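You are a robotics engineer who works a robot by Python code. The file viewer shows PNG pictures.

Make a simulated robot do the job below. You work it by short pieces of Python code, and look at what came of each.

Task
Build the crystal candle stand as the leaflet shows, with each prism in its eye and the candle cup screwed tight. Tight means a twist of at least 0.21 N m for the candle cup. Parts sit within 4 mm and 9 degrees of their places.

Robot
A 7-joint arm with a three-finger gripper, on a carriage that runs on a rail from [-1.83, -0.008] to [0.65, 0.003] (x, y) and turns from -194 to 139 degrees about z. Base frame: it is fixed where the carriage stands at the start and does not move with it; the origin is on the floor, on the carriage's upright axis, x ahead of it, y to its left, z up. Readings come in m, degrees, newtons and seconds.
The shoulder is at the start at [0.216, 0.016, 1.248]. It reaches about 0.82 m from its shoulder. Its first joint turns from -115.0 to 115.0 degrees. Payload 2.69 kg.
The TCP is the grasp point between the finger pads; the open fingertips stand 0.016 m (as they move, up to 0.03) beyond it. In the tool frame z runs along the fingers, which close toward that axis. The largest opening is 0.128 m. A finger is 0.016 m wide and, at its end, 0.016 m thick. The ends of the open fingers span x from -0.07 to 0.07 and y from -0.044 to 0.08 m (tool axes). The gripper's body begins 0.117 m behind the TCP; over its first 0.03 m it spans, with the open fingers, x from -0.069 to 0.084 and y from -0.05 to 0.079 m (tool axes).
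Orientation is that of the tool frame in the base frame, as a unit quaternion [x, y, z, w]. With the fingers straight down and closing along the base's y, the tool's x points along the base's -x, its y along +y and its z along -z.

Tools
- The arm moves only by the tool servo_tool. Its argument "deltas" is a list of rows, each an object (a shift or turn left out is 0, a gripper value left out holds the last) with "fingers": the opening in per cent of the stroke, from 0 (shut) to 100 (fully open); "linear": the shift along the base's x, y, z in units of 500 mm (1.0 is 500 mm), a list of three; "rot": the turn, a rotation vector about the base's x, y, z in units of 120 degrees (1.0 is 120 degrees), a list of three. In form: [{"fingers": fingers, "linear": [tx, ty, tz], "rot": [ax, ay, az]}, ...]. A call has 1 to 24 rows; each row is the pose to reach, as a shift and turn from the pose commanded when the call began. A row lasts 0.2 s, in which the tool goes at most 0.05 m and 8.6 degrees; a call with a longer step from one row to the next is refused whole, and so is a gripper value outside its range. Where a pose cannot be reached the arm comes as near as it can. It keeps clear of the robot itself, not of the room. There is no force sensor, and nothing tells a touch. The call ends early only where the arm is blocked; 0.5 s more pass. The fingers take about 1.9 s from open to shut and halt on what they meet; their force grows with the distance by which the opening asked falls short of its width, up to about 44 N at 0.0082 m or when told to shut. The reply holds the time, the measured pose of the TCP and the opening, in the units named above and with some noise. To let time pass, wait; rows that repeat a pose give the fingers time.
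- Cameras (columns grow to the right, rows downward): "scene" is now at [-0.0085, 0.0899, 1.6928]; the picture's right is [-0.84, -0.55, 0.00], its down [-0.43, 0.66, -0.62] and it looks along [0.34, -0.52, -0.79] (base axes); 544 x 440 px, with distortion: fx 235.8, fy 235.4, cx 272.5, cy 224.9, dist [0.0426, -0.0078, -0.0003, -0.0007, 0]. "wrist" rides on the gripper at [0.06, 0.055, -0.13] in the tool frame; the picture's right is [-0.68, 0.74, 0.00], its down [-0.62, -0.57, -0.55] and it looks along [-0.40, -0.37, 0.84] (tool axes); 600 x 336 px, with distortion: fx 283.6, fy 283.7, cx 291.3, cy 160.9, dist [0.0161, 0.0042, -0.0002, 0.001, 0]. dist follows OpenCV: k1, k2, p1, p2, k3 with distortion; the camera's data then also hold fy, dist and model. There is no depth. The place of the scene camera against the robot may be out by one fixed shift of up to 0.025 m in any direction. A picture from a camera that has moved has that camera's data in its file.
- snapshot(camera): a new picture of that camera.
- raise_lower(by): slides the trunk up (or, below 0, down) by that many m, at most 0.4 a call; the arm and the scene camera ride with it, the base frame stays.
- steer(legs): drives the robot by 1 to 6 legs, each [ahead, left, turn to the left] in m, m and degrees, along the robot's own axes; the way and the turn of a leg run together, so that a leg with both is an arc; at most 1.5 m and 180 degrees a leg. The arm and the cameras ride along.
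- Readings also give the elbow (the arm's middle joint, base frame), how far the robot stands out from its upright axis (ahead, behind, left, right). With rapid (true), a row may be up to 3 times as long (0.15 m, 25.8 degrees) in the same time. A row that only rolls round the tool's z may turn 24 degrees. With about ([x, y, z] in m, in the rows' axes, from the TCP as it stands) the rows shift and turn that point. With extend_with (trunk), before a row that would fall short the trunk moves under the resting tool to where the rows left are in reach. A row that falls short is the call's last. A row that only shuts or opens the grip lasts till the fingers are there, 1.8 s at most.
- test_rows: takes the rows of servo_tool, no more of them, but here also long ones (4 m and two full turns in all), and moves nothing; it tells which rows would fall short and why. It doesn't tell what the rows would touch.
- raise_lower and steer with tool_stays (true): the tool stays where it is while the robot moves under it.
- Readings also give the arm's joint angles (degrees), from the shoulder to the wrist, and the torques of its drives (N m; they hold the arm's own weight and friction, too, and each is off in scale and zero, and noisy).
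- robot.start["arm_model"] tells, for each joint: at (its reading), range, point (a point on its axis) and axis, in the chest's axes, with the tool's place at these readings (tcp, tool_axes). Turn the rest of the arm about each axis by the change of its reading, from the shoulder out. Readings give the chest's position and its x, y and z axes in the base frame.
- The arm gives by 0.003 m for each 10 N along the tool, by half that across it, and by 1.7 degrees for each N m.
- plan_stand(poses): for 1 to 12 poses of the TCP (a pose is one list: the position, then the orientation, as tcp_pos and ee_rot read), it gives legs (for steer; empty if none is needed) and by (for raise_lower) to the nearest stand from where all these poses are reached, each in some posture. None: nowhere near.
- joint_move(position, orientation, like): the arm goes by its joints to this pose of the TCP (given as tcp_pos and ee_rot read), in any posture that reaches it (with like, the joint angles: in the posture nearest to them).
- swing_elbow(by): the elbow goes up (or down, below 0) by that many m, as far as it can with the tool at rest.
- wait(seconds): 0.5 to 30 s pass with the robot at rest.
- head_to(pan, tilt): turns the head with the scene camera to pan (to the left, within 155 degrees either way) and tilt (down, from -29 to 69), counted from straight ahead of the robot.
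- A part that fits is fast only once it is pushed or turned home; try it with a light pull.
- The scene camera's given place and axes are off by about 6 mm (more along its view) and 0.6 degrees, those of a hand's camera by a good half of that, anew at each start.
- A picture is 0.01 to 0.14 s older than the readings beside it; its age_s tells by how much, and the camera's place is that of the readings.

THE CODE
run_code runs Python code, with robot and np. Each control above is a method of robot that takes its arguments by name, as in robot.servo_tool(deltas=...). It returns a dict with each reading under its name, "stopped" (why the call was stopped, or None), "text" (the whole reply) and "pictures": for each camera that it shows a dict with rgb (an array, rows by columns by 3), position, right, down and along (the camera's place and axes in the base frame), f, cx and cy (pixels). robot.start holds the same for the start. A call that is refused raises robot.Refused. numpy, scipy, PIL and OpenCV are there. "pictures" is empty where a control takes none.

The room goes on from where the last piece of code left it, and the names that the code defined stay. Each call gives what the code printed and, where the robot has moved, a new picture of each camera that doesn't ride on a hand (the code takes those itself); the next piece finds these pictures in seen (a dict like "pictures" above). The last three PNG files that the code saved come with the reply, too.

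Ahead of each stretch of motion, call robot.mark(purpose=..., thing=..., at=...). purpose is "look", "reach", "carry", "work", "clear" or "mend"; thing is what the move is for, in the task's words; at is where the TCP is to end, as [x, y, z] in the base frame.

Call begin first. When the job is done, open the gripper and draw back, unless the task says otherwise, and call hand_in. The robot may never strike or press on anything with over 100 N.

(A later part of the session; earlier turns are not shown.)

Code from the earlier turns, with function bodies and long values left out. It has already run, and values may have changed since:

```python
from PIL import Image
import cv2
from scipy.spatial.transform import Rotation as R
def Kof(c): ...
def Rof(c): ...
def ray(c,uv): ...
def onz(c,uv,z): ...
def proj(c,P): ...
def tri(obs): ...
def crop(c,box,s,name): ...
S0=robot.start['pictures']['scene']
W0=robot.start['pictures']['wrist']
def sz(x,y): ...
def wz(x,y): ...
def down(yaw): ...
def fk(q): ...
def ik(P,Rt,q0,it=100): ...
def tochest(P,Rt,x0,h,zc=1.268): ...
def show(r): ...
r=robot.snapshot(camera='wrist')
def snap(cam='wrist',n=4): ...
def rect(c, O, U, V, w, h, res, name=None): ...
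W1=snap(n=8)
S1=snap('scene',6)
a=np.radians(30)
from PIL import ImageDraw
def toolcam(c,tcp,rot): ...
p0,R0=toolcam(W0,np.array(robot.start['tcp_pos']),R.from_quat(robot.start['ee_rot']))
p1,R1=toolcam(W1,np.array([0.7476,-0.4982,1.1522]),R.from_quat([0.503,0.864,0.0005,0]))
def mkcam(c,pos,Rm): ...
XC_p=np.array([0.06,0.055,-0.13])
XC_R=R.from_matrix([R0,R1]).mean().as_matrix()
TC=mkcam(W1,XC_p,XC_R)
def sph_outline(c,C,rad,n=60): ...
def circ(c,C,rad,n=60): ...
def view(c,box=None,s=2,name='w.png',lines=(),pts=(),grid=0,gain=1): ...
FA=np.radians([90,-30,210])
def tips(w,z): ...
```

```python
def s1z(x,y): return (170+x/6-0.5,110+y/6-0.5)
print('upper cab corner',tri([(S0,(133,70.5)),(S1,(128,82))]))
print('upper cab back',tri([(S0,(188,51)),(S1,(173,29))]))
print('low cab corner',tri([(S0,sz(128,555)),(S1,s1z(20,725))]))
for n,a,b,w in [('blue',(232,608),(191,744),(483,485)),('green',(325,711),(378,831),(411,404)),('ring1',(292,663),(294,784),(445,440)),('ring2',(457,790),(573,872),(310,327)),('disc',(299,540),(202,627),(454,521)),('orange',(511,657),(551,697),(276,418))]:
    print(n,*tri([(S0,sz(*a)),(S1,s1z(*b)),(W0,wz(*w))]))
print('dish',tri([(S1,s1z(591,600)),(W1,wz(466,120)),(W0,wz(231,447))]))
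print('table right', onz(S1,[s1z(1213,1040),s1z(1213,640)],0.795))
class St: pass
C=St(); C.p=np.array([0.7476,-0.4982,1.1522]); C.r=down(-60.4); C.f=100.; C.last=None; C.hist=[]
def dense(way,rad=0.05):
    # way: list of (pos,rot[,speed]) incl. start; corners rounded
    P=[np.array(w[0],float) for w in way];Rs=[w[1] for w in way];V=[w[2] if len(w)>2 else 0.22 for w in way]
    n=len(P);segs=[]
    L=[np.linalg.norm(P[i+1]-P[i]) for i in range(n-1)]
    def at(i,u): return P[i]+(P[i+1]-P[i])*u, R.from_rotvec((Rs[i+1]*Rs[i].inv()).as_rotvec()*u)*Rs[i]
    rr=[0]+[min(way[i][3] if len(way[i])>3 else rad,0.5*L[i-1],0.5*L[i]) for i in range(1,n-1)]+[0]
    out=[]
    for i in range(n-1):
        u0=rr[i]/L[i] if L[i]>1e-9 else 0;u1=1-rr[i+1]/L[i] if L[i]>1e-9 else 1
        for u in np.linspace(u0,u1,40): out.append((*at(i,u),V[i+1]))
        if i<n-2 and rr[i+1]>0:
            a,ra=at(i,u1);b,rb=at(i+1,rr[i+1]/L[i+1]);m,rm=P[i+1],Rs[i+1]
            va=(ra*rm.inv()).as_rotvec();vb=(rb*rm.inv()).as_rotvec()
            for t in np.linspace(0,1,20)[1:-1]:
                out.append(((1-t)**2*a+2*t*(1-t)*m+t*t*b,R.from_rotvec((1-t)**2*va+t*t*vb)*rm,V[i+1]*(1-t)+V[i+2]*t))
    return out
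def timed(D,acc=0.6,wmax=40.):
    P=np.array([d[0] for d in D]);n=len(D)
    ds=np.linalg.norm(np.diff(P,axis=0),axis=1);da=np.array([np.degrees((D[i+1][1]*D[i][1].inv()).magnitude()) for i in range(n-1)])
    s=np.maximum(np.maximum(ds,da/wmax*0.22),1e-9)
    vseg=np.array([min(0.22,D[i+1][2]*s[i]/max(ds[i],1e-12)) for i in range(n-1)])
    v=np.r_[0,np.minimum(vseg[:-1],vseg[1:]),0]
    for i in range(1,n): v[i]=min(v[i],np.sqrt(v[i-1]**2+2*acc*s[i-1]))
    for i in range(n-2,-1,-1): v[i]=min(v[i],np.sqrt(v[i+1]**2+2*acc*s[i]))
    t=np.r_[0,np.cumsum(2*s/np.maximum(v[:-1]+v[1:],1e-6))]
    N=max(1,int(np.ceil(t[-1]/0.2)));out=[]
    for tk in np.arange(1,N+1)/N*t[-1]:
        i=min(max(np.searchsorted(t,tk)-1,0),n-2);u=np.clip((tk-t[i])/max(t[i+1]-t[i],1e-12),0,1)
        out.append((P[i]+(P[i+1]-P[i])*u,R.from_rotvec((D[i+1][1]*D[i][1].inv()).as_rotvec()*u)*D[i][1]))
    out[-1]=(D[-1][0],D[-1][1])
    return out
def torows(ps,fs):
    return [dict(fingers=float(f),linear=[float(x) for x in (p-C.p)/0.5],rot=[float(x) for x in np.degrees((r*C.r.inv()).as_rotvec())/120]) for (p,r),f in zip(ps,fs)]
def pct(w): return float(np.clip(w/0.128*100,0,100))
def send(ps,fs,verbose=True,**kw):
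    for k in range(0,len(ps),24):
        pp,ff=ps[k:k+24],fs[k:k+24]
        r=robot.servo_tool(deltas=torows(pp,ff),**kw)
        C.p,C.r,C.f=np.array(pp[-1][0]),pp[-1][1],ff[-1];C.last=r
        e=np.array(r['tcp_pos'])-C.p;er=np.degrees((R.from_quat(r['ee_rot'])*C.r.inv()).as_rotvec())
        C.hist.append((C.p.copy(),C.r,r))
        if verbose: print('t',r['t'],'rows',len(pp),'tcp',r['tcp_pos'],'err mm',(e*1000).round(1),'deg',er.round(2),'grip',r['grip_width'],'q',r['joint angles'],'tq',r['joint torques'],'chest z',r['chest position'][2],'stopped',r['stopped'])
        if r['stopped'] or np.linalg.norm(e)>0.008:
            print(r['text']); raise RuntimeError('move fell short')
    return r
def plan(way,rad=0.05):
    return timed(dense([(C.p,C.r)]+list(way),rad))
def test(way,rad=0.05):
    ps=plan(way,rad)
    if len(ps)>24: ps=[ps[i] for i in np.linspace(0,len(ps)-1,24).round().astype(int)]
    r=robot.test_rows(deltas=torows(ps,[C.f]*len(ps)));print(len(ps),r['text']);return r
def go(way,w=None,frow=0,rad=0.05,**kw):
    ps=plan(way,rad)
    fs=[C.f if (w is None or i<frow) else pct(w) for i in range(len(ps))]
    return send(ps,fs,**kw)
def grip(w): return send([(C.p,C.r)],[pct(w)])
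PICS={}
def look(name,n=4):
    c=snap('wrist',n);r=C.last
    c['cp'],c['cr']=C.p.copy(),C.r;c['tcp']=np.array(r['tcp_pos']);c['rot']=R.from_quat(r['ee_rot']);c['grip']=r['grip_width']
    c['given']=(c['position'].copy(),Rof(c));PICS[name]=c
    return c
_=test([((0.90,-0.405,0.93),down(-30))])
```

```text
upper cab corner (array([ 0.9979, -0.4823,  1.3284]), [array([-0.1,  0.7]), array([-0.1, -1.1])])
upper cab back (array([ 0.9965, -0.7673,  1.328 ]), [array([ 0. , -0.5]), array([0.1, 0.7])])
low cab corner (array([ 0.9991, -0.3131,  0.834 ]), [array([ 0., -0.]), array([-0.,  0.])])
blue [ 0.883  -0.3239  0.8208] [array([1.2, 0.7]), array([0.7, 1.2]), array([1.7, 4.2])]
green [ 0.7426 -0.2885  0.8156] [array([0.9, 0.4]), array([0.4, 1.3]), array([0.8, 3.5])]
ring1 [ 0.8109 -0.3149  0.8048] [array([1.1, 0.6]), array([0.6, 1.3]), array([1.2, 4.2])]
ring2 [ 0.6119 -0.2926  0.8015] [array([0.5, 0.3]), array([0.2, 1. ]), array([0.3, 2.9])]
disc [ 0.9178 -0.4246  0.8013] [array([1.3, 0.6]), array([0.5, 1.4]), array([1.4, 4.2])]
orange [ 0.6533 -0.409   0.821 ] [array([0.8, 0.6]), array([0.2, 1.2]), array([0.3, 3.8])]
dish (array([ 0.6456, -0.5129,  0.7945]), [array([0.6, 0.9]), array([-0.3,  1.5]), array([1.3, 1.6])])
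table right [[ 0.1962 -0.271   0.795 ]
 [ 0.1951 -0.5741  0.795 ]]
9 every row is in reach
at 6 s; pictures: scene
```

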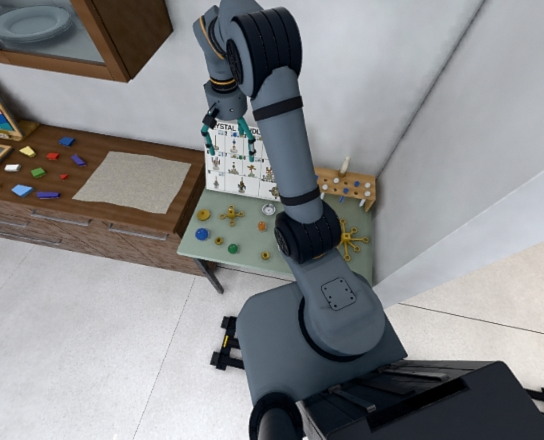

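```python
robot.mark(purpose='reach',thing='brass disc',at=[0.915,-0.422,0.82])
go([((0.835,-0.45,1.02),down(-43))],w=0.10)
c=look('a1');view(c,name='w1.png')
go([((0.912,-0.42,0.90),down(-30))],w=0.07)
c=look('a2');view(c,name='w2.png')
for k in ('a1','a2'):
    c=PICS[k];print(toolcam(c,c['tcp'],c['rot']))
```

```text
t 8.0 rows 6 tcp [0.836, -0.4495, 1.0194] err mm [ 1.   0.5 -0.6] deg [ 0.23  0.28 -0.18] grip 0.0998 q [-12.0, -7.7, 48.4, 84.6, -14.6, 55.1, -12.2] tq [0.53, 0.0, -15.99, -5.0, 0.1, 0.14, -0.01] chest z 1.2684 stopped None
t 9.6 rows 6 tcp [0.9132, -0.419, 0.8989] err mm [ 1.2  1.  -1.1] deg [ 0.06  0.22 -0.13] grip 0.0702 q [-17.8, -8.9, 72.6, 62.8, -13.9, 52.3, -17.2] tq [0.54, -0.33, -18.26, -4.17, 0.06, -0.03, 0.03] chest z 1.2684 stopped None
(array([ 0.0603,  0.0567, -0.128 ]), array([[-0.6775, -0.6136, -0.4056],
       [ 0.7355, -0.567 , -0.3708],
       [-0.0024, -0.5495,  0.8355]]))
(array([ 0.0586,  0.0561, -0.1287]), array([[-0.6775, -0.6151, -0.4034],
       [ 0.7355, -0.566 , -0.3723],
       [ 0.0007, -0.549 ,  0.8358]]))
at 10 s; pictures: scene, w1.png, w2.png
```

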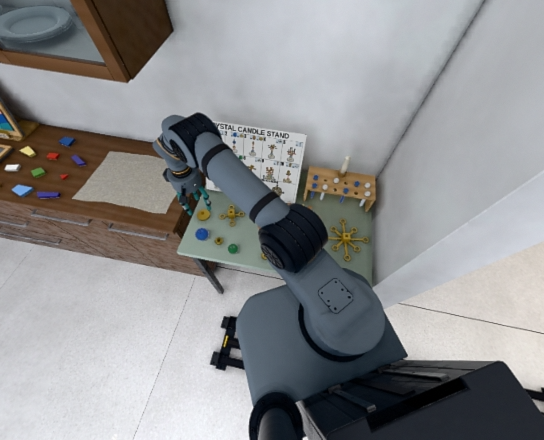

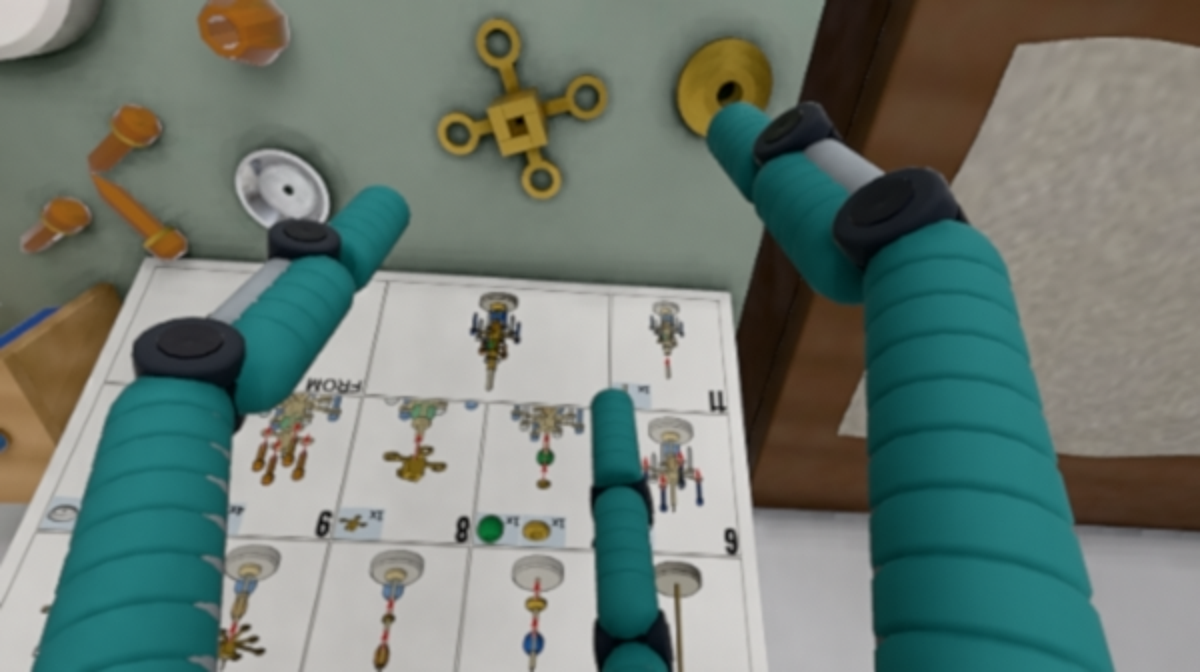

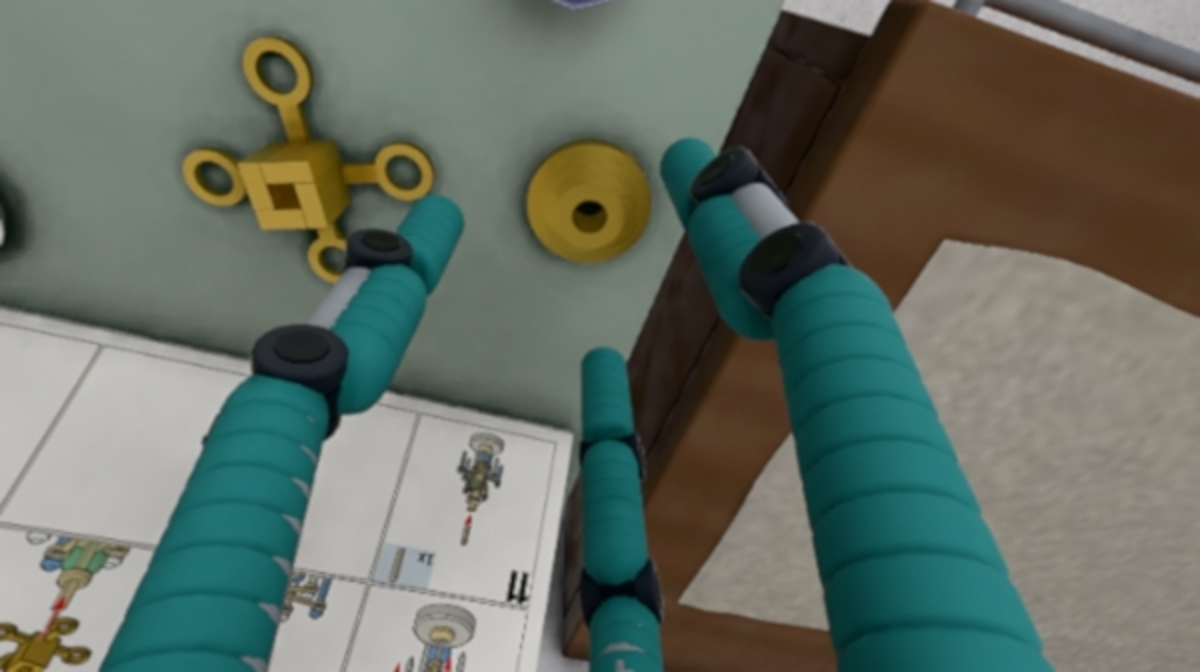

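```python
S2=snap('scene',6)
view(PICS['a2'],(80,10,340,150),5,'w1.png',grid=10)
view(PICS['a1'],(100,0,400,160),5,'w2.png',grid=10)
rect(PICS['a1'],(0.97,-0.73,1.09),(-1,0,0),(0,np.sin(a),-np.cos(a)),0.46,0.34,0.00033,'l.png');
```

```text
Traceback (most recent call last):
  File "code11", line 5, in <module>
    rect(PICS['a1'],(0.97,-0.73,1.09),(-1,0,0),(0,np.sin(a),-np.cos(a)),0.46,0.34,0.00033,'l.png');
    ~~~~^^^^^^^^^^^^^^^^^^^^^^^^^^^^^^^^^^^^^^^^^^^^^^^^^^^^^^^^^^^^^^^^^^^^^^^^^^^^^^^^^^^^^^^^^^
  File "code7", line 19, in rect
    P=np.array(O)+gx[...,None]*np.array(U)+gy[...,None]*np.array(V)
                                                        ~~~~~~~~^^^
ValueError: setting an array element with a sequence. The requested array has an inhomogeneous shape after 1 dimensions. The detected shape was (3,) + inhomogeneous part.
at 10 s; pictures: w1.png, w2.png
```

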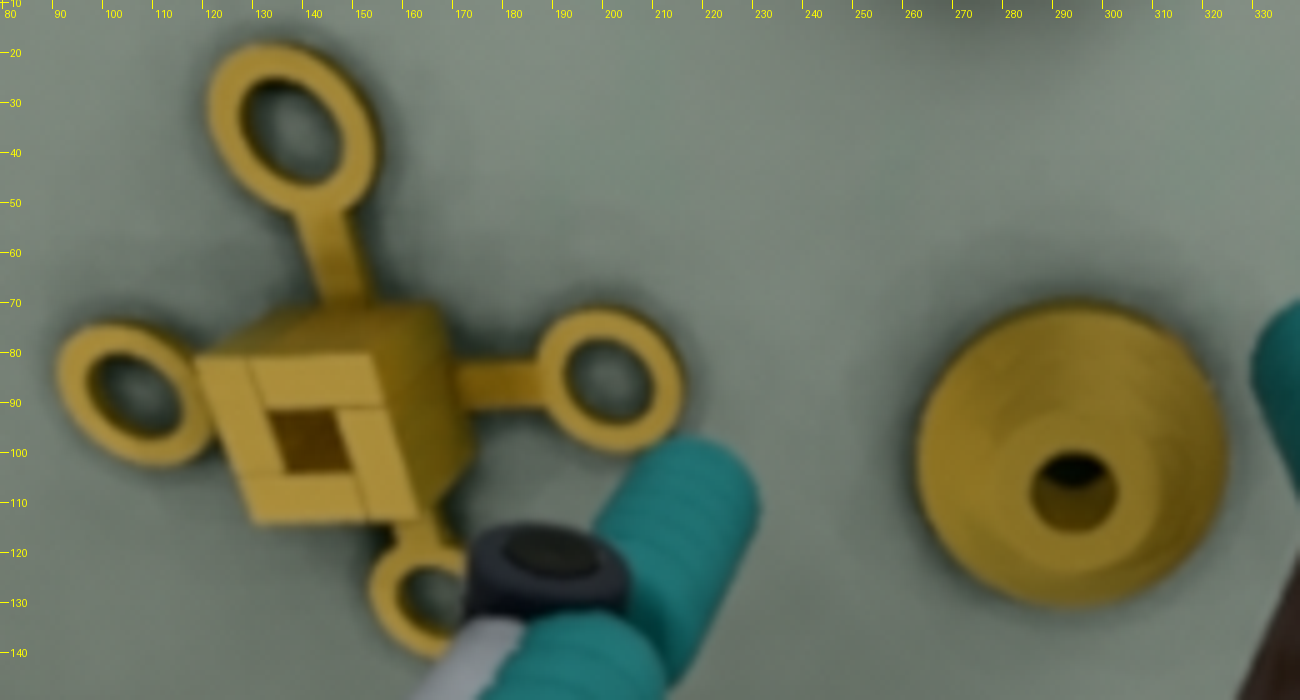

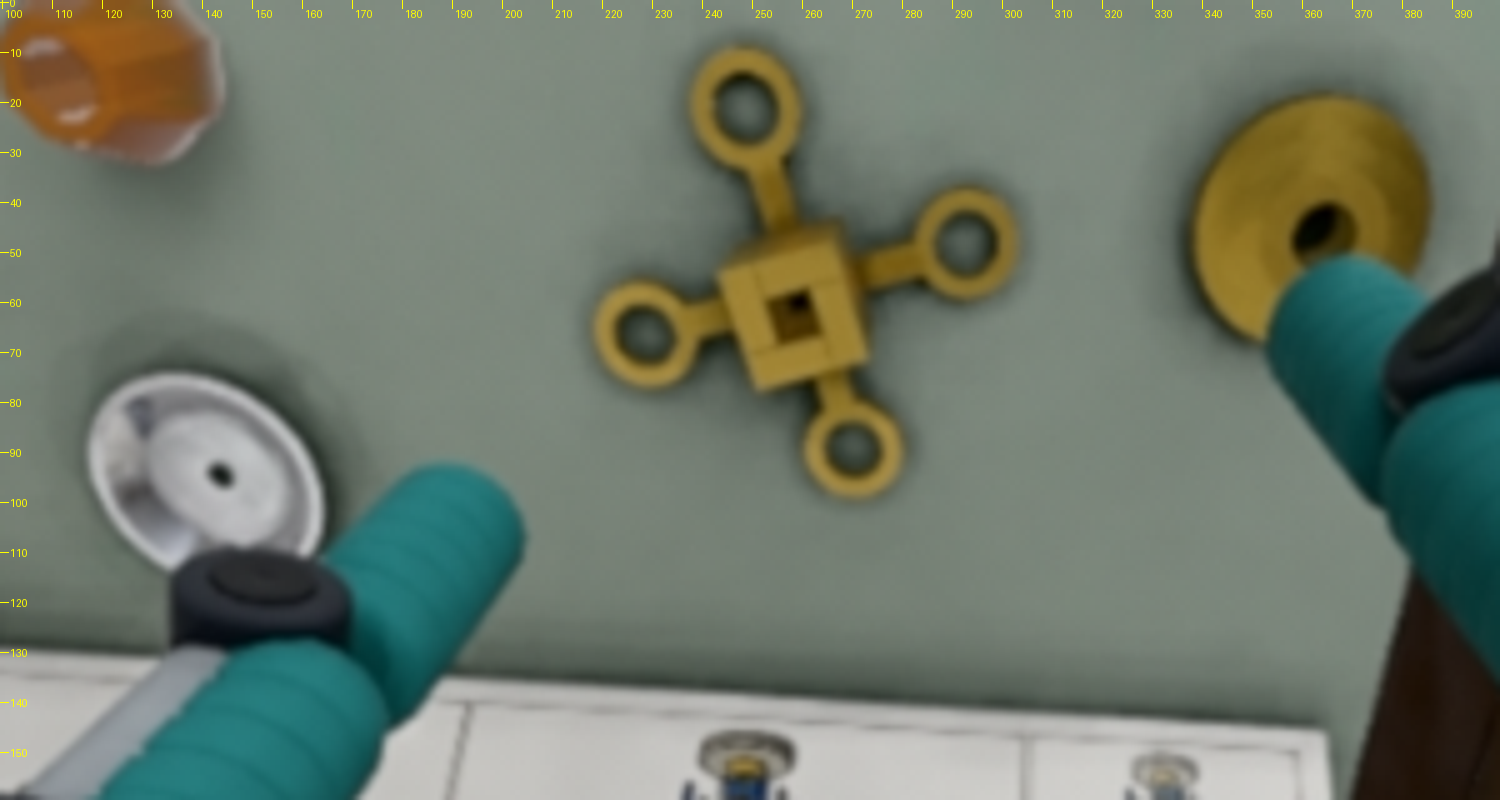

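```python
view(W1,(170,0,470,240),5,'w1.png',grid=10)
view(PICS['a2'],(0,140,300,336),5,'w2.png',grid=10)
view(PICS['a1'],(90,130,390,336),5,'w3.png',grid=10)
```

```text
at 10 s; pictures: w1.png, w2.png, w3.png
```

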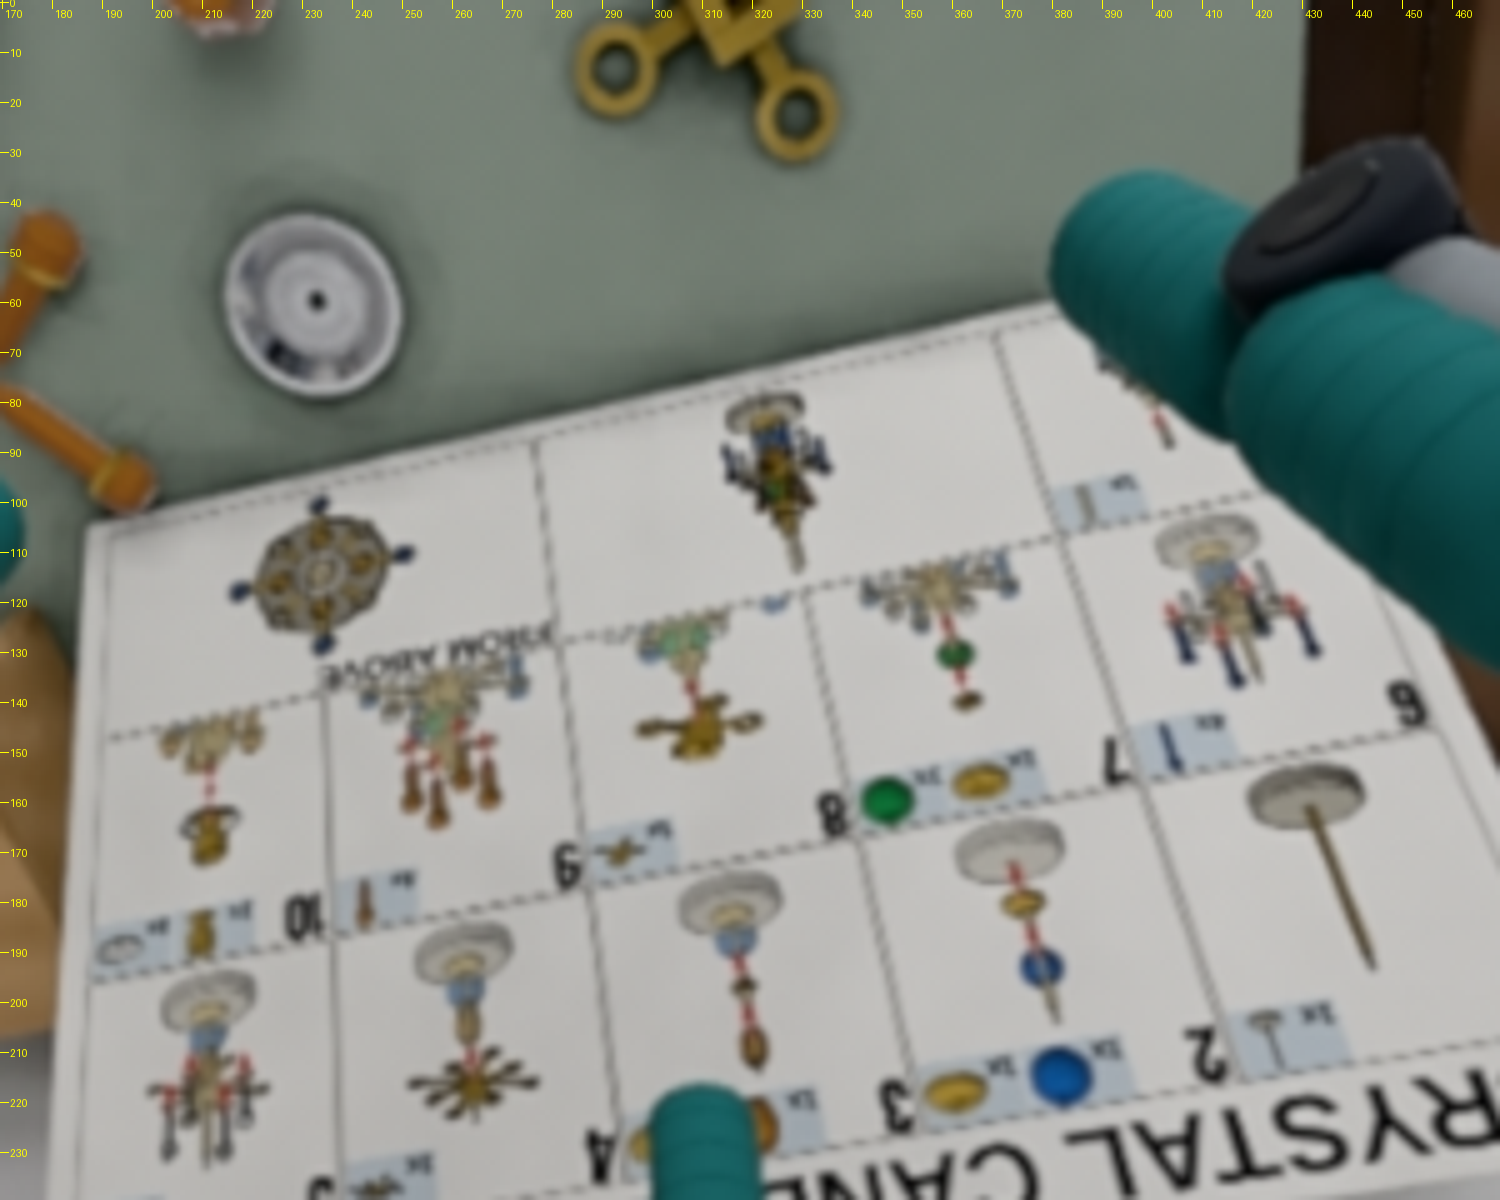

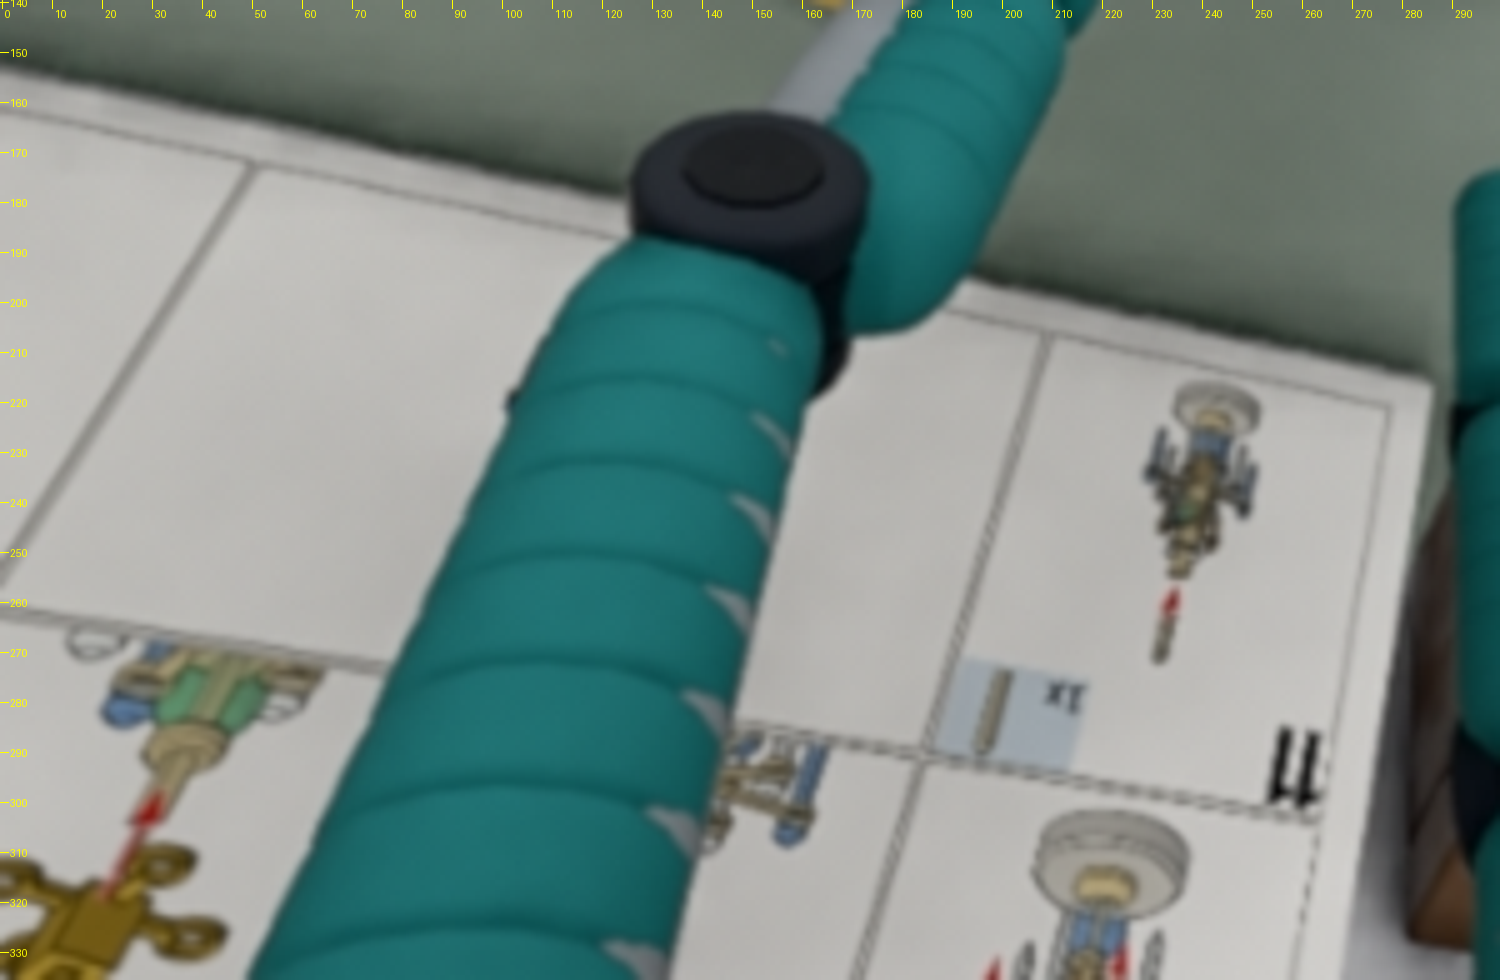

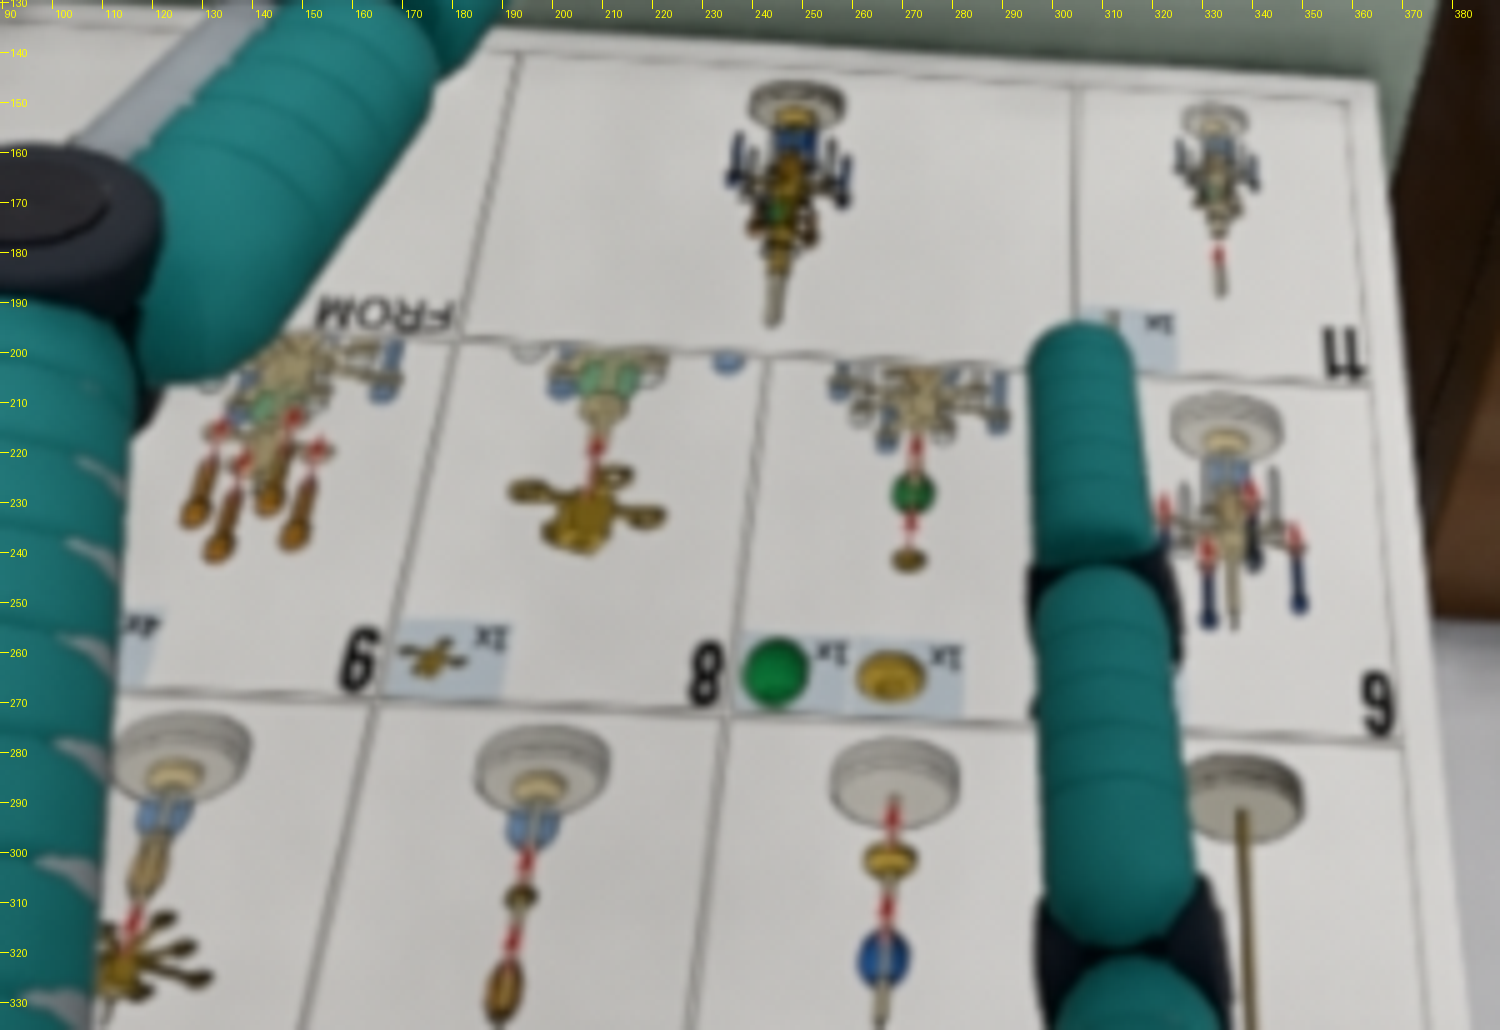

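```python
from scipy.optimize import least_squares
W1['tcp']=np.array([0.7476,-0.4982,1.1522]);W1['rot']=R.from_quat([0.503,0.864,0.0005,0]);W1['grip']=0.128;PICS['W1']=W1
W0=dict(W0);W0['tcp']=np.array(robot.start['tcp_pos']);W0['rot']=R.from_quat(robot.start['ee_rot']);W0['grip']=0.128;PICS['W0']=W0
OBS=[]
def add(pic,box,s,d):
    for k,(x,y) in d.items(): OBS.append((pic,k,np.array([box[0]+x/s-0.5,box[1]+y/s-0.5])))
add('a2',(80,10),5,dict(e4N=(293,130),e4W=(137,395),e4E=(610,380),h4a=(194,356),h4b=(372,353),h4c=(421,520),h4d=(254,523),disc=(1074,492)))
add('a1',(100,0),5,dict(e4N=(746,108),e4W=(646,335),e4E=(967,243),e4S=(854,448),h4a=(718,270),h4b=(832,244),h4c=(868,361),h4d=(757,391),disc=(1323,235),dish=(221,474)))
add('W1',(170,0),5,dict(G13=(994,334),G33=(533,442),G12=(1062,537),G22=(805,588),G32=(557,641),G01=(1438,728),G21=(856,838),G31=(588,890),g7=(955,653),gi=(887,801),b2=(1041,967),r7=(967,700),e4W=(616,70),e4S=(797,114),dish=(317,300)))
add('a2',(0,140),5,dict(G33=(254,163),G13=(1048,334),G03=(1391,405),BL=(1436,384),G12=(923,759),G02=(1319,822)))
add('a1',(90,130),5,dict(G33=(520,54),G13=(1077,87),G03=(1349,102),BL=(1376,81),G32=(457,342),G22=(768,357),G02=(1368,386),G31=(376,705),G21=(726,716),G01=(1402,744),g7=(913,493),gi=(775,674),b2=(884,960),r7=(909,559)))
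add('W0',(40,180),5,dict(disc=(931,426),e4W=(642,283),e4N=(747,258),e4E=(801,333),G13=(690,484),G33=(428,342),BL=(825,535),G22=(449,585),G32=(299,514),G12=(594,647),g7=(483,684),gi=(362,760),r7=(459,720)))
XP0=np.array([0.0592,0.056,-0.128]);XR0=R.from_matrix([toolcam(PICS[k],PICS[k]['tcp'],PICS[k]['rot'])[1] for k in ('W0','W1','a1','a2')]).mean()
C.xp,C.xr=XP0.copy(),XR0
AXOBS=[]  # (pic,uv,z or None): points on the tool axis
def cam(c,xp=None,xr=None,d=None):
    if isinstance(c,str): c=PICS[c]
    xp=C.xp if xp is None else xp;xr=C.xr if xr is None else xr
    if d is None: d=c.get('adj',np.zeros(6))
    rot=R.from_rotvec(d[3:])*c['rot']
    return mkcam(c,c['tcp']+d[:3]+rot.apply(xp),(rot*xr).as_matrix())
def tcam(c): 
    if isinstance(c,str): c=PICS[c]
    return mkcam(c,C.xp,C.xr.as_matrix())
def fproj(pos,Rm,P):
    q=(P-pos)@Rm;x=q[...,0]/q[...,2];y=q[...,1]/q[...,2];k1,k2,p1,p2,k3=W1['dist'];r2=x*x+y*y;s=1+k1*r2+k2*r2*r2
    return np.stack([W1['f']*(x*s+2*p1*x*y+p2*(r2+2*x*x))+W1['cx'],W1['fy']*(y*s+p1*(r2+2*y*y)+2*p2*x*y)+W1['cy']],-1)
PT={}
def ba(verbose=True,sp=0.0004,sr=0.12):
    from collections import Counter
    cnt=Counter(o[1] for o in OBS);obs=[o for o in OBS if cnt[o[1]]>1]
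    pics=sorted({o[0] for o in obs});names=sorted({o[1] for o in obs})
    P0=np.array([tri([(cam(p),uv) for p,k,uv in obs if k==n])[0] for n in names])
    ip=np.array([pics.index(o[0]) for o in obs]);inn=np.array([names.index(o[1]) for o in obs]);UV=np.array([o[2] for o in obs])
    def f(x):
        xp=XP0+x[:3];xr=R.from_rotvec(x[3:6])*XR0;D=x[6:6+6*len(pics)].reshape(-1,6);P=x[6+6*len(pics):].reshape(-1,3)
        e=np.zeros_like(UV)
        for i,p in enumerate(pics):
            c=PICS[p];rot=R.from_rotvec(D[i,3:])*c['rot'];m=ip==i
            e[m]=fproj(c['tcp']+D[i,:3]+rot.apply(xp),(rot*xr).as_matrix(),P[inn[m]])-UV[m]
        ex=[]
        for uv,z,sz_ in AXOBS:
            zz=np.linspace(z-0.02,z+0.02,401);ee=(fproj(xp,xr.as_matrix(),np.c_[0*zz,0*zz,zz])-uv)/0.7
            k=np.argmin((ee**2).sum(1)+((zz-z)/sz_)**2);ex+=[*ee[k],(zz[k]-z)/sz_]
        return np.r_[e.ravel()/0.3,x[:3]/0.003,np.degrees(x[3:6])/0.3,(D[:,:3]/sp).ravel(),(np.degrees(D[:,3:])/sr).ravel(),ex]
    x0=np.r_[np.zeros(6+6*len(pics)),P0.ravel()]
    s=least_squares(f,x0,x_scale=0.001,loss='soft_l1',f_scale=2.5)
    x=s.x;C.xp=XP0+x[:3];C.xr=R.from_rotvec(x[3:6])*XR0
    cov=np.linalg.inv(s.jac.T@s.jac);sd=np.sqrt(np.diag(cov))
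    print('xp',C.xp,'sd mm',(sd[:3]*1e3).round(2),'rot deg',np.degrees(x[3:6]).round(2),'sd',np.degrees(sd[3:6]).round(2))
    for i,p in enumerate(pics):
        PICS[p]['adj']=x[6+6*i:12+6*i]
        if verbose: print(p,(PICS[p]['adj'][:3]*1e3).round(2),np.degrees(PICS[p]['adj'][3:]).round(2))
    for i,n in enumerate(names): PT[n]=x[6+6*len(pics)+3*i:][:3]
    e=s.fun[:UV.size].reshape(-1,2)*0.3;print('rms px',np.sqrt((e**2).mean()).round(2),[(obs[i][0],obs[i][1],e[i].round(1)) for i in np.where(np.abs(e).max(1)>0.8)[0]])
    return names
for n in ba(): print(n,PT[n])
```

```text
xp [ 0.0586  0.0575 -0.128 ] sd mm [1.83 1.98 3.  ] rot deg [-0.12 -0.23 -0.22] sd [0.12 0.16 0.17]
W0 [0.02 0.06 0.01] [0.07 0.01 0.03]
W1 [ 0.15 -0.04  0.  ] [0.05 0.01 0.1 ]
a1 [-0.19  0.04 -0.14] [-0.01 -0.04 -0.07]
a2 [ 0.01 -0.06  0.13] [-0.11 -0.   -0.03]
rms px 0.17 [('W0', 'G22', array([1. , 0.1]))]
BL [ 0.9591 -0.5719  0.7804]
G01 [ 0.95   -0.6633  0.9394]
G02 [ 0.9492 -0.6187  0.8634]
G03 [ 0.9498 -0.5757  0.7868]
G12 [ 0.87   -0.619   0.8644]
G13 [ 0.8694 -0.5759  0.7885]
G21 [ 0.7891 -0.6642  0.9399]
G22 [ 0.7893 -0.6174  0.867 ]
G31 [ 0.7088 -0.6647  0.9406]
G32 [ 0.7088 -0.6191  0.8656]
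G33 [ 0.7078 -0.5774  0.7876]
b2 [ 0.83   -0.6872  0.9822]
disc [ 0.9236 -0.4315  0.7958]
dish [ 0.6471 -0.5161  0.7804]
e4E [ 0.8408 -0.4429  0.7786]
e4N [ 0.787  -0.4171  0.779 ]
e4S [ 0.8152 -0.4959  0.78  ]
e4W [ 0.7614 -0.4709  0.7792]
g7 [ 0.8296 -0.6361  0.8935]
gi [ 0.7998 -0.6588  0.9318]
h4a [ 0.7838 -0.4477  0.8054]
h4b [ 0.8094 -0.4401  0.8029]
h4c [ 0.8191 -0.4658  0.805 ]
h4d [ 0.7925 -0.4749  0.8049]
r7 [ 0.8296 -0.6448  0.9074]
at 10 s; pictures: none, as the robot has not moved
```

```python
from scipy import ndimage as ndi
def tealness(c):
    I=c['rgbf'];r,g,b=I[...,0],I[...,1],I[...,2]
    return ((g+b)/2-r)
ims=[]
for k,boxes in (('W1',[(120,80,190,150),(370,25,440,95),(280,210,350,280)]),('a1',[(150,80,220,150),(340,40,410,110),(275,185,345,255)]),('a2',[(175,85,245,155),(315,60,385,130),(270,165,340,235)])):
    ims.append(np.hstack([np.array(view(PICS[k],b,6,None,grid=10,gain=1.4)) for b in boxes]))
Image.fromarray(np.vstack(ims)).save('w1.png')
```

```text
at 10 s; pictures: w1.png
```

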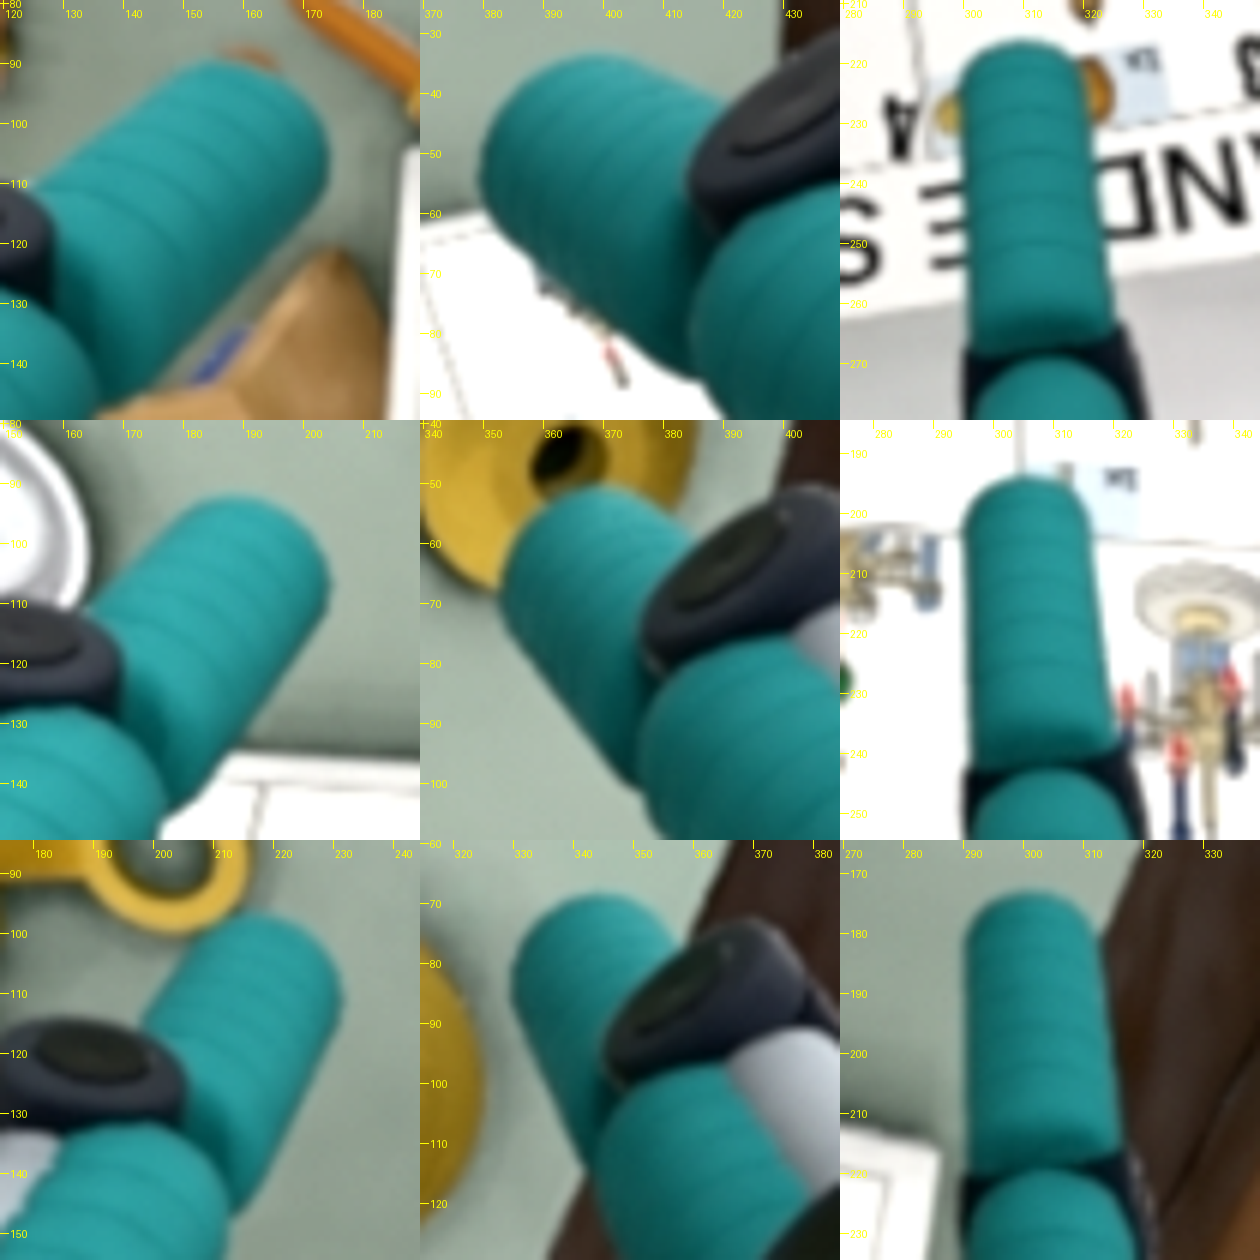

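```python
from scipy.spatial import ConvexHull
def bil(I,uv): return np.stack([ndi.map_coordinates(I[...,k],[uv[...,1],uv[...,0]],order=1,mode='nearest') for k in range(3)],-1)
def edge_find(c,uv,n,rng=4.0):
    s=np.linspace(-rng,rng,int(rng*8)+1)
    prof=bil(c['rgbf'],uv[:,None,:]+s[None,:,None]*n[:,None,:])
    ci=prof[:,:4].mean(1);co=prof[:,-4:].mean(1);d=co-ci;con=np.linalg.norm(d,axis=1)
    t=((prof-ci[:,None])*d[:,None]).sum(-1)/np.maximum(con**2,1e-6)[:,None]
    off=rng-np.trapezoid(np.clip(t,0,1),s,axis=1)
    return uv+off[:,None]*n,con,ci,co
def fingerpts(i,w,zt,fil=0.003,rho=0.008,dr=0.,L=0.04):
    t=np.linspace(0,2*np.pi,72,endpoint=False);ph=np.linspace(0,np.pi/2,7)
    rs=np.r_[rho-fil+fil*np.cos(ph),rho];zs=np.r_[zt-fil+fil*np.sin(ph),zt-L]
    r0=w/2+0.008+dr
    return np.array([np.c_[r0*np.cos(FA[i])+r*np.cos(t),r0*np.sin(FA[i])+r*np.sin(t),z+0*t] for r,z in zip(rs,zs)]).reshape(-1,3)
def sdist(uv,pts):
    eq=ConvexHull(uv).equations;d=pts@eq[:,:2].T+eq[:,2];k=d.argmax(1);return d.max(1),eq[k,:2]
def hullsamp(uv,step=1.5):
    h=ConvexHull(uv);v=uv[np.r_[h.vertices,h.vertices[0]]];s=np.r_[0,np.cumsum(np.linalg.norm(np.diff(v,axis=0),axis=1))]
    ss=np.arange(0,s[-1],step);p=np.c_[np.interp(ss,s,v[:,0]),np.interp(ss,s,v[:,1])]
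    return p,sdist(uv,p)[1]
def finger_edges(c,w,zt,xp,xr,rng,fil=0.003):
    out=[]
    for i in range(3):
        uv=fproj(xp,xr.as_matrix(),fingerpts(i,w,zt,fil));p,n=hullsamp(uv)
        uvs=fproj(xp,xr.as_matrix(),fingerpts(i,w,zt,fil,L=0.022));m=(sdist(uvs,p)[0]<0.3)
        e,con,ci,co=edge_find(c,p[m],n[m],rng)
        tl=lambda x:(x[:,1]+x[:,2])/2-x[:,0]
        ok=(con>35)&(tl(ci)>35)&(tl(co)<22)&(co.mean(1)>75)
        out.append(e[ok])
    return out
FK={'W1':0.128,'a1':0.1,'a2':0.07}
x=np.r_[0,0,0,0.016,0.022,0.026,0.003,0.008,0];xp=C.xp.copy()
for it,rng in enumerate((7,5,4,3.5)):
    E={k:finger_edges(PICS[k],w,x[3+j],C.xp+x[:3],C.xr,rng,x[6]) for j,(k,w) in enumerate(FK.items())}
    def f(x):
        o=[]
        for j,(k,w) in enumerate(FK.items()):
            for i in range(3):
                if len(E[k][i]): o.append(sdist(fproj(C.xp+x[:3],C.xr.as_matrix(),fingerpts(i,w,x[3+j],x[6],x[7],x[8])),E[k][i])[0])
        return np.r_[np.concatenate(o),(x[3]-0.016)*1e4,x[8]*1e3]
    s=least_squares(f,x,x_scale=0.001,loss='soft_l1',f_scale=0.4,diff_step=None);x=s.x
    print((x*1e3).round(2),np.sqrt(np.mean(s.fun**2)),len(s.fun))
print(C.xp+x[:3])
k='a2';view(PICS[k],(170,50,400,240),5,'w1.png',lines=[hullsamp(fproj(C.xp+x[:3],C.xr.as_matrix(),fingerpts(i,0.07,x[5],x[6],x[7],x[8])))[0] for i in range(3)]);
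```

```text
[ 0.96 -0.82 -6.55 16.   24.87 30.08  3.69  8.    1.17] 1.0907564823920695 316
[ 0.43 -1.39 -4.89 16.   24.84 29.59  2.55  7.84  0.64] 0.6335528485942978 376
[ 0.23 -1.6  -4.39 16.   24.63 29.31  2.34  7.84  0.48] 0.4414980125940502 389
[ 0.07 -1.76 -3.95 16.   24.52 29.15  2.13  7.82  0.35] 0.33092728424293333 390
[ 0.0587  0.0557 -0.1319]
at 10 s; pictures: w1.png
```

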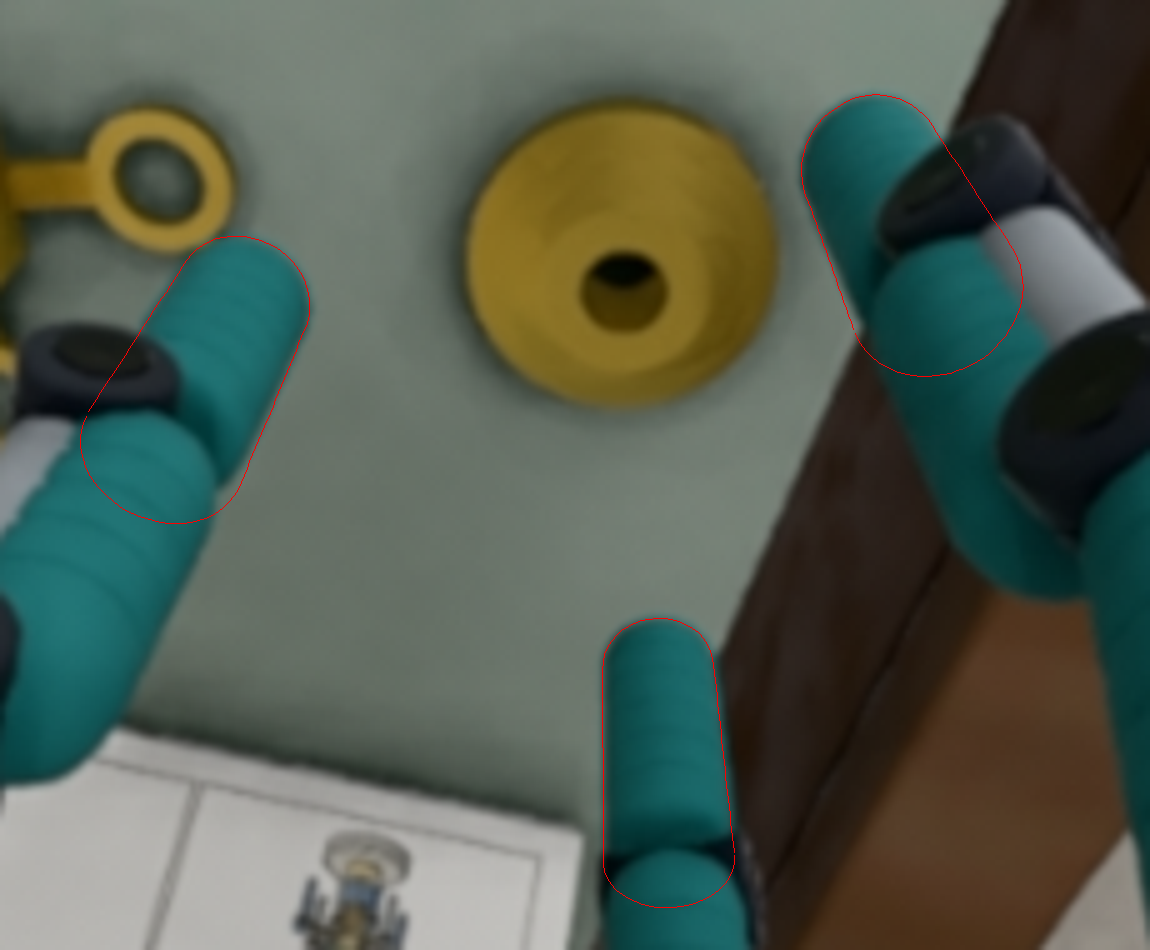

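```python
FE={}  # pic -> (w, edges)
C.fp=np.array([0.030,0.025,0.060,0.002,0.0079,0.0])  # zmax,r0,L,fillet,rho,dr
def ztip(w,fp=None):
    fp=C.fp if fp is None else fp
    return fp[0]-fp[2]+np.sqrt(fp[2]**2-(w/2-fp[1])**2)
def ba(verbose=True,sp=0.0004,sr=0.12):
    from collections import Counter
    cnt=Counter(o[1] for o in OBS);obs=[o for o in OBS if cnt[o[1]]>1]
    pics=sorted({o[0] for o in obs});names=sorted({o[1] for o in obs})
    P0=np.array([tri([(cam(p),uv) for p,k,uv in obs if k==n])[0] for n in names])
    ip=np.array([pics.index(o[0]) for o in obs]);inn=np.array([names.index(o[1]) for o in obs]);UV=np.array([o[2] for o in obs])
    cache={}
    def fing(x):
        key=x[:12].tobytes()
        if key not in cache:
            xp=XP0+x[:3];xr=(R.from_rotvec(x[3:6])*XR0).as_matrix();fp=x[6:12];o=[]
            for k,(w,E) in FE.items():
                for i in range(3):
                    if len(E[i]): o.append(sdist(fproj(xp,xr,fingerpts(i,w,ztip(w,fp),fp[3],fp[4],fp[5])),E[i])[0]/1.0)
            cache[key]=np.r_[np.concatenate(o),(ztip(0.128,fp)-0.016)/0.0003,(fp[0]-0.03)/0.0004,fp[5]/0.0003,(fp[2]-0.06)/0.01]
        return cache[key]
    def f(x):
        xp=XP0+x[:3];xr=R.from_rotvec(x[3:6])*XR0;D=x[12:12+6*len(pics)].reshape(-1,6);P=x[12+6*len(pics):].reshape(-1,3)
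        e=np.zeros_like(UV)
        for i,p in enumerate(pics):
            c=PICS[p];rot=R.from_rotvec(D[i,3:])*c['rot'];m=ip==i
            e[m]=fproj(c['tcp']+D[i,:3]+rot.apply(xp),(rot*xr).as_matrix(),P[inn[m]])-UV[m]
        return np.r_[e.ravel()/0.3,x[:3]/0.004,np.degrees(x[3:6])/0.35,(D[:,:3]/sp).ravel(),(np.degrees(D[:,3:])/sr).ravel(),fing(x)]
    x0=np.r_[C.xp-XP0,(C.xr*XR0.inv()).as_rotvec(),C.fp,np.zeros(6*len(pics)),P0.ravel()]
    s=least_squares(f,x0,x_scale=0.001,loss='soft_l1',f_scale=2.0,max_nfev=25)
    x=s.x;C.xp=XP0+x[:3];C.xr=R.from_rotvec(x[3:6])*XR0;C.fp=x[6:12]
    cov=np.linalg.pinv(s.jac.T@s.jac);sd=np.sqrt(np.diag(cov))
    print('xp',C.xp,'sd mm',(sd[:3]*1e3).round(2),'rot deg',np.degrees(x[3:6]).round(2),'sd',np.degrees(sd[3:6]).round(2),'fp',(C.fp*1e3).round(2),'finger rms',np.sqrt(np.mean(fing(x)**2)).round(2))
    for i,p in enumerate(pics):
        PICS[p]['adj']=x[12+6*i:18+6*i]
        if verbose: print(p,(PICS[p]['adj'][:3]*1e3).round(2),np.degrees(PICS[p]['adj'][3:]).round(2))
    for i,n in enumerate(names): PT[n]=x[12+6*len(pics)+3*i:][:3]
    e=s.fun[:UV.size].reshape(-1,2)*0.3;print('rms px',np.sqrt((e**2).mean()).round(2),[(obs[i][0],obs[i][1],e[i].round(1)) for i in np.where(np.abs(e).max(1)>0.8)[0]])
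    return names
C.xp=C.xp+x[:3]
for it in range(3):
    for k,w in FK.items(): FE[k]=(w,finger_edges(PICS[k],w,ztip(w),C.xp,C.xr,3,C.fp[3]))
    nn=ba(False)
for n in ('BL','disc','dish','e4E','e4N','e4S','e4W','h4a','h4b','h4c','h4d'): print(n,PT[n])
print([round(ztip(w)*1e3,1) for w in (0.128,0.1,0.07,0.05,0.03,0.018,0)])
```

```text
xp [ 0.0585  0.0555 -0.1314] sd mm [0.37 0.35 1.31] rot deg [-0.15 -0.26 -0.12] sd [0.11 0.12 0.05] fp [29.98 24.73 62.26  2.09  7.79  0.18] finger rms 0.24
rms px 0.17 [('W0', 'G22', array([1. , 0.1]))]
xp [ 0.0584  0.0555 -0.1315] sd mm [0.36 0.35 1.3 ] rot deg [-0.16 -0.25 -0.1 ] sd [0.11 0.11 0.05] fp [29.94 24.58 62.88  2.44  7.81  0.15] finger rms 0.25
rms px 0.17 [('W0', 'G22', array([1. , 0.1]))]
xp [ 0.0584  0.0554 -0.1315] sd mm [0.36 0.35 1.31] rot deg [-0.16 -0.25 -0.1 ] sd [0.11 0.11 0.05] fp [29.94 24.46 63.24  2.38  7.82  0.17] finger rms 0.26
rms px 0.17 [('W0', 'G22', array([1. , 0.1]))]
BL [ 0.9578 -0.5737  0.784 ]
disc [ 0.9227 -0.4333  0.7996]
dish [ 0.646  -0.5173  0.7837]
e4E [ 0.8399 -0.4445  0.7823]
e4N [ 0.7861 -0.4186  0.7826]
e4S [ 0.8141 -0.4974  0.7836]
e4W [ 0.7605 -0.4723  0.7828]
h4a [ 0.7829 -0.4492  0.809 ]
h4b [ 0.8084 -0.4417  0.8065]
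h4c [ 0.8181 -0.4673  0.8086]
h4d [ 0.7915 -0.4764  0.8085]
[np.float64(16.1), np.float64(24.6), np.float64(29.1), np.float64(29.9), np.float64(29.2), np.float64(28.0), np.float64(25.0)]
at 10 s; pictures: none, as the robot has not moved
```

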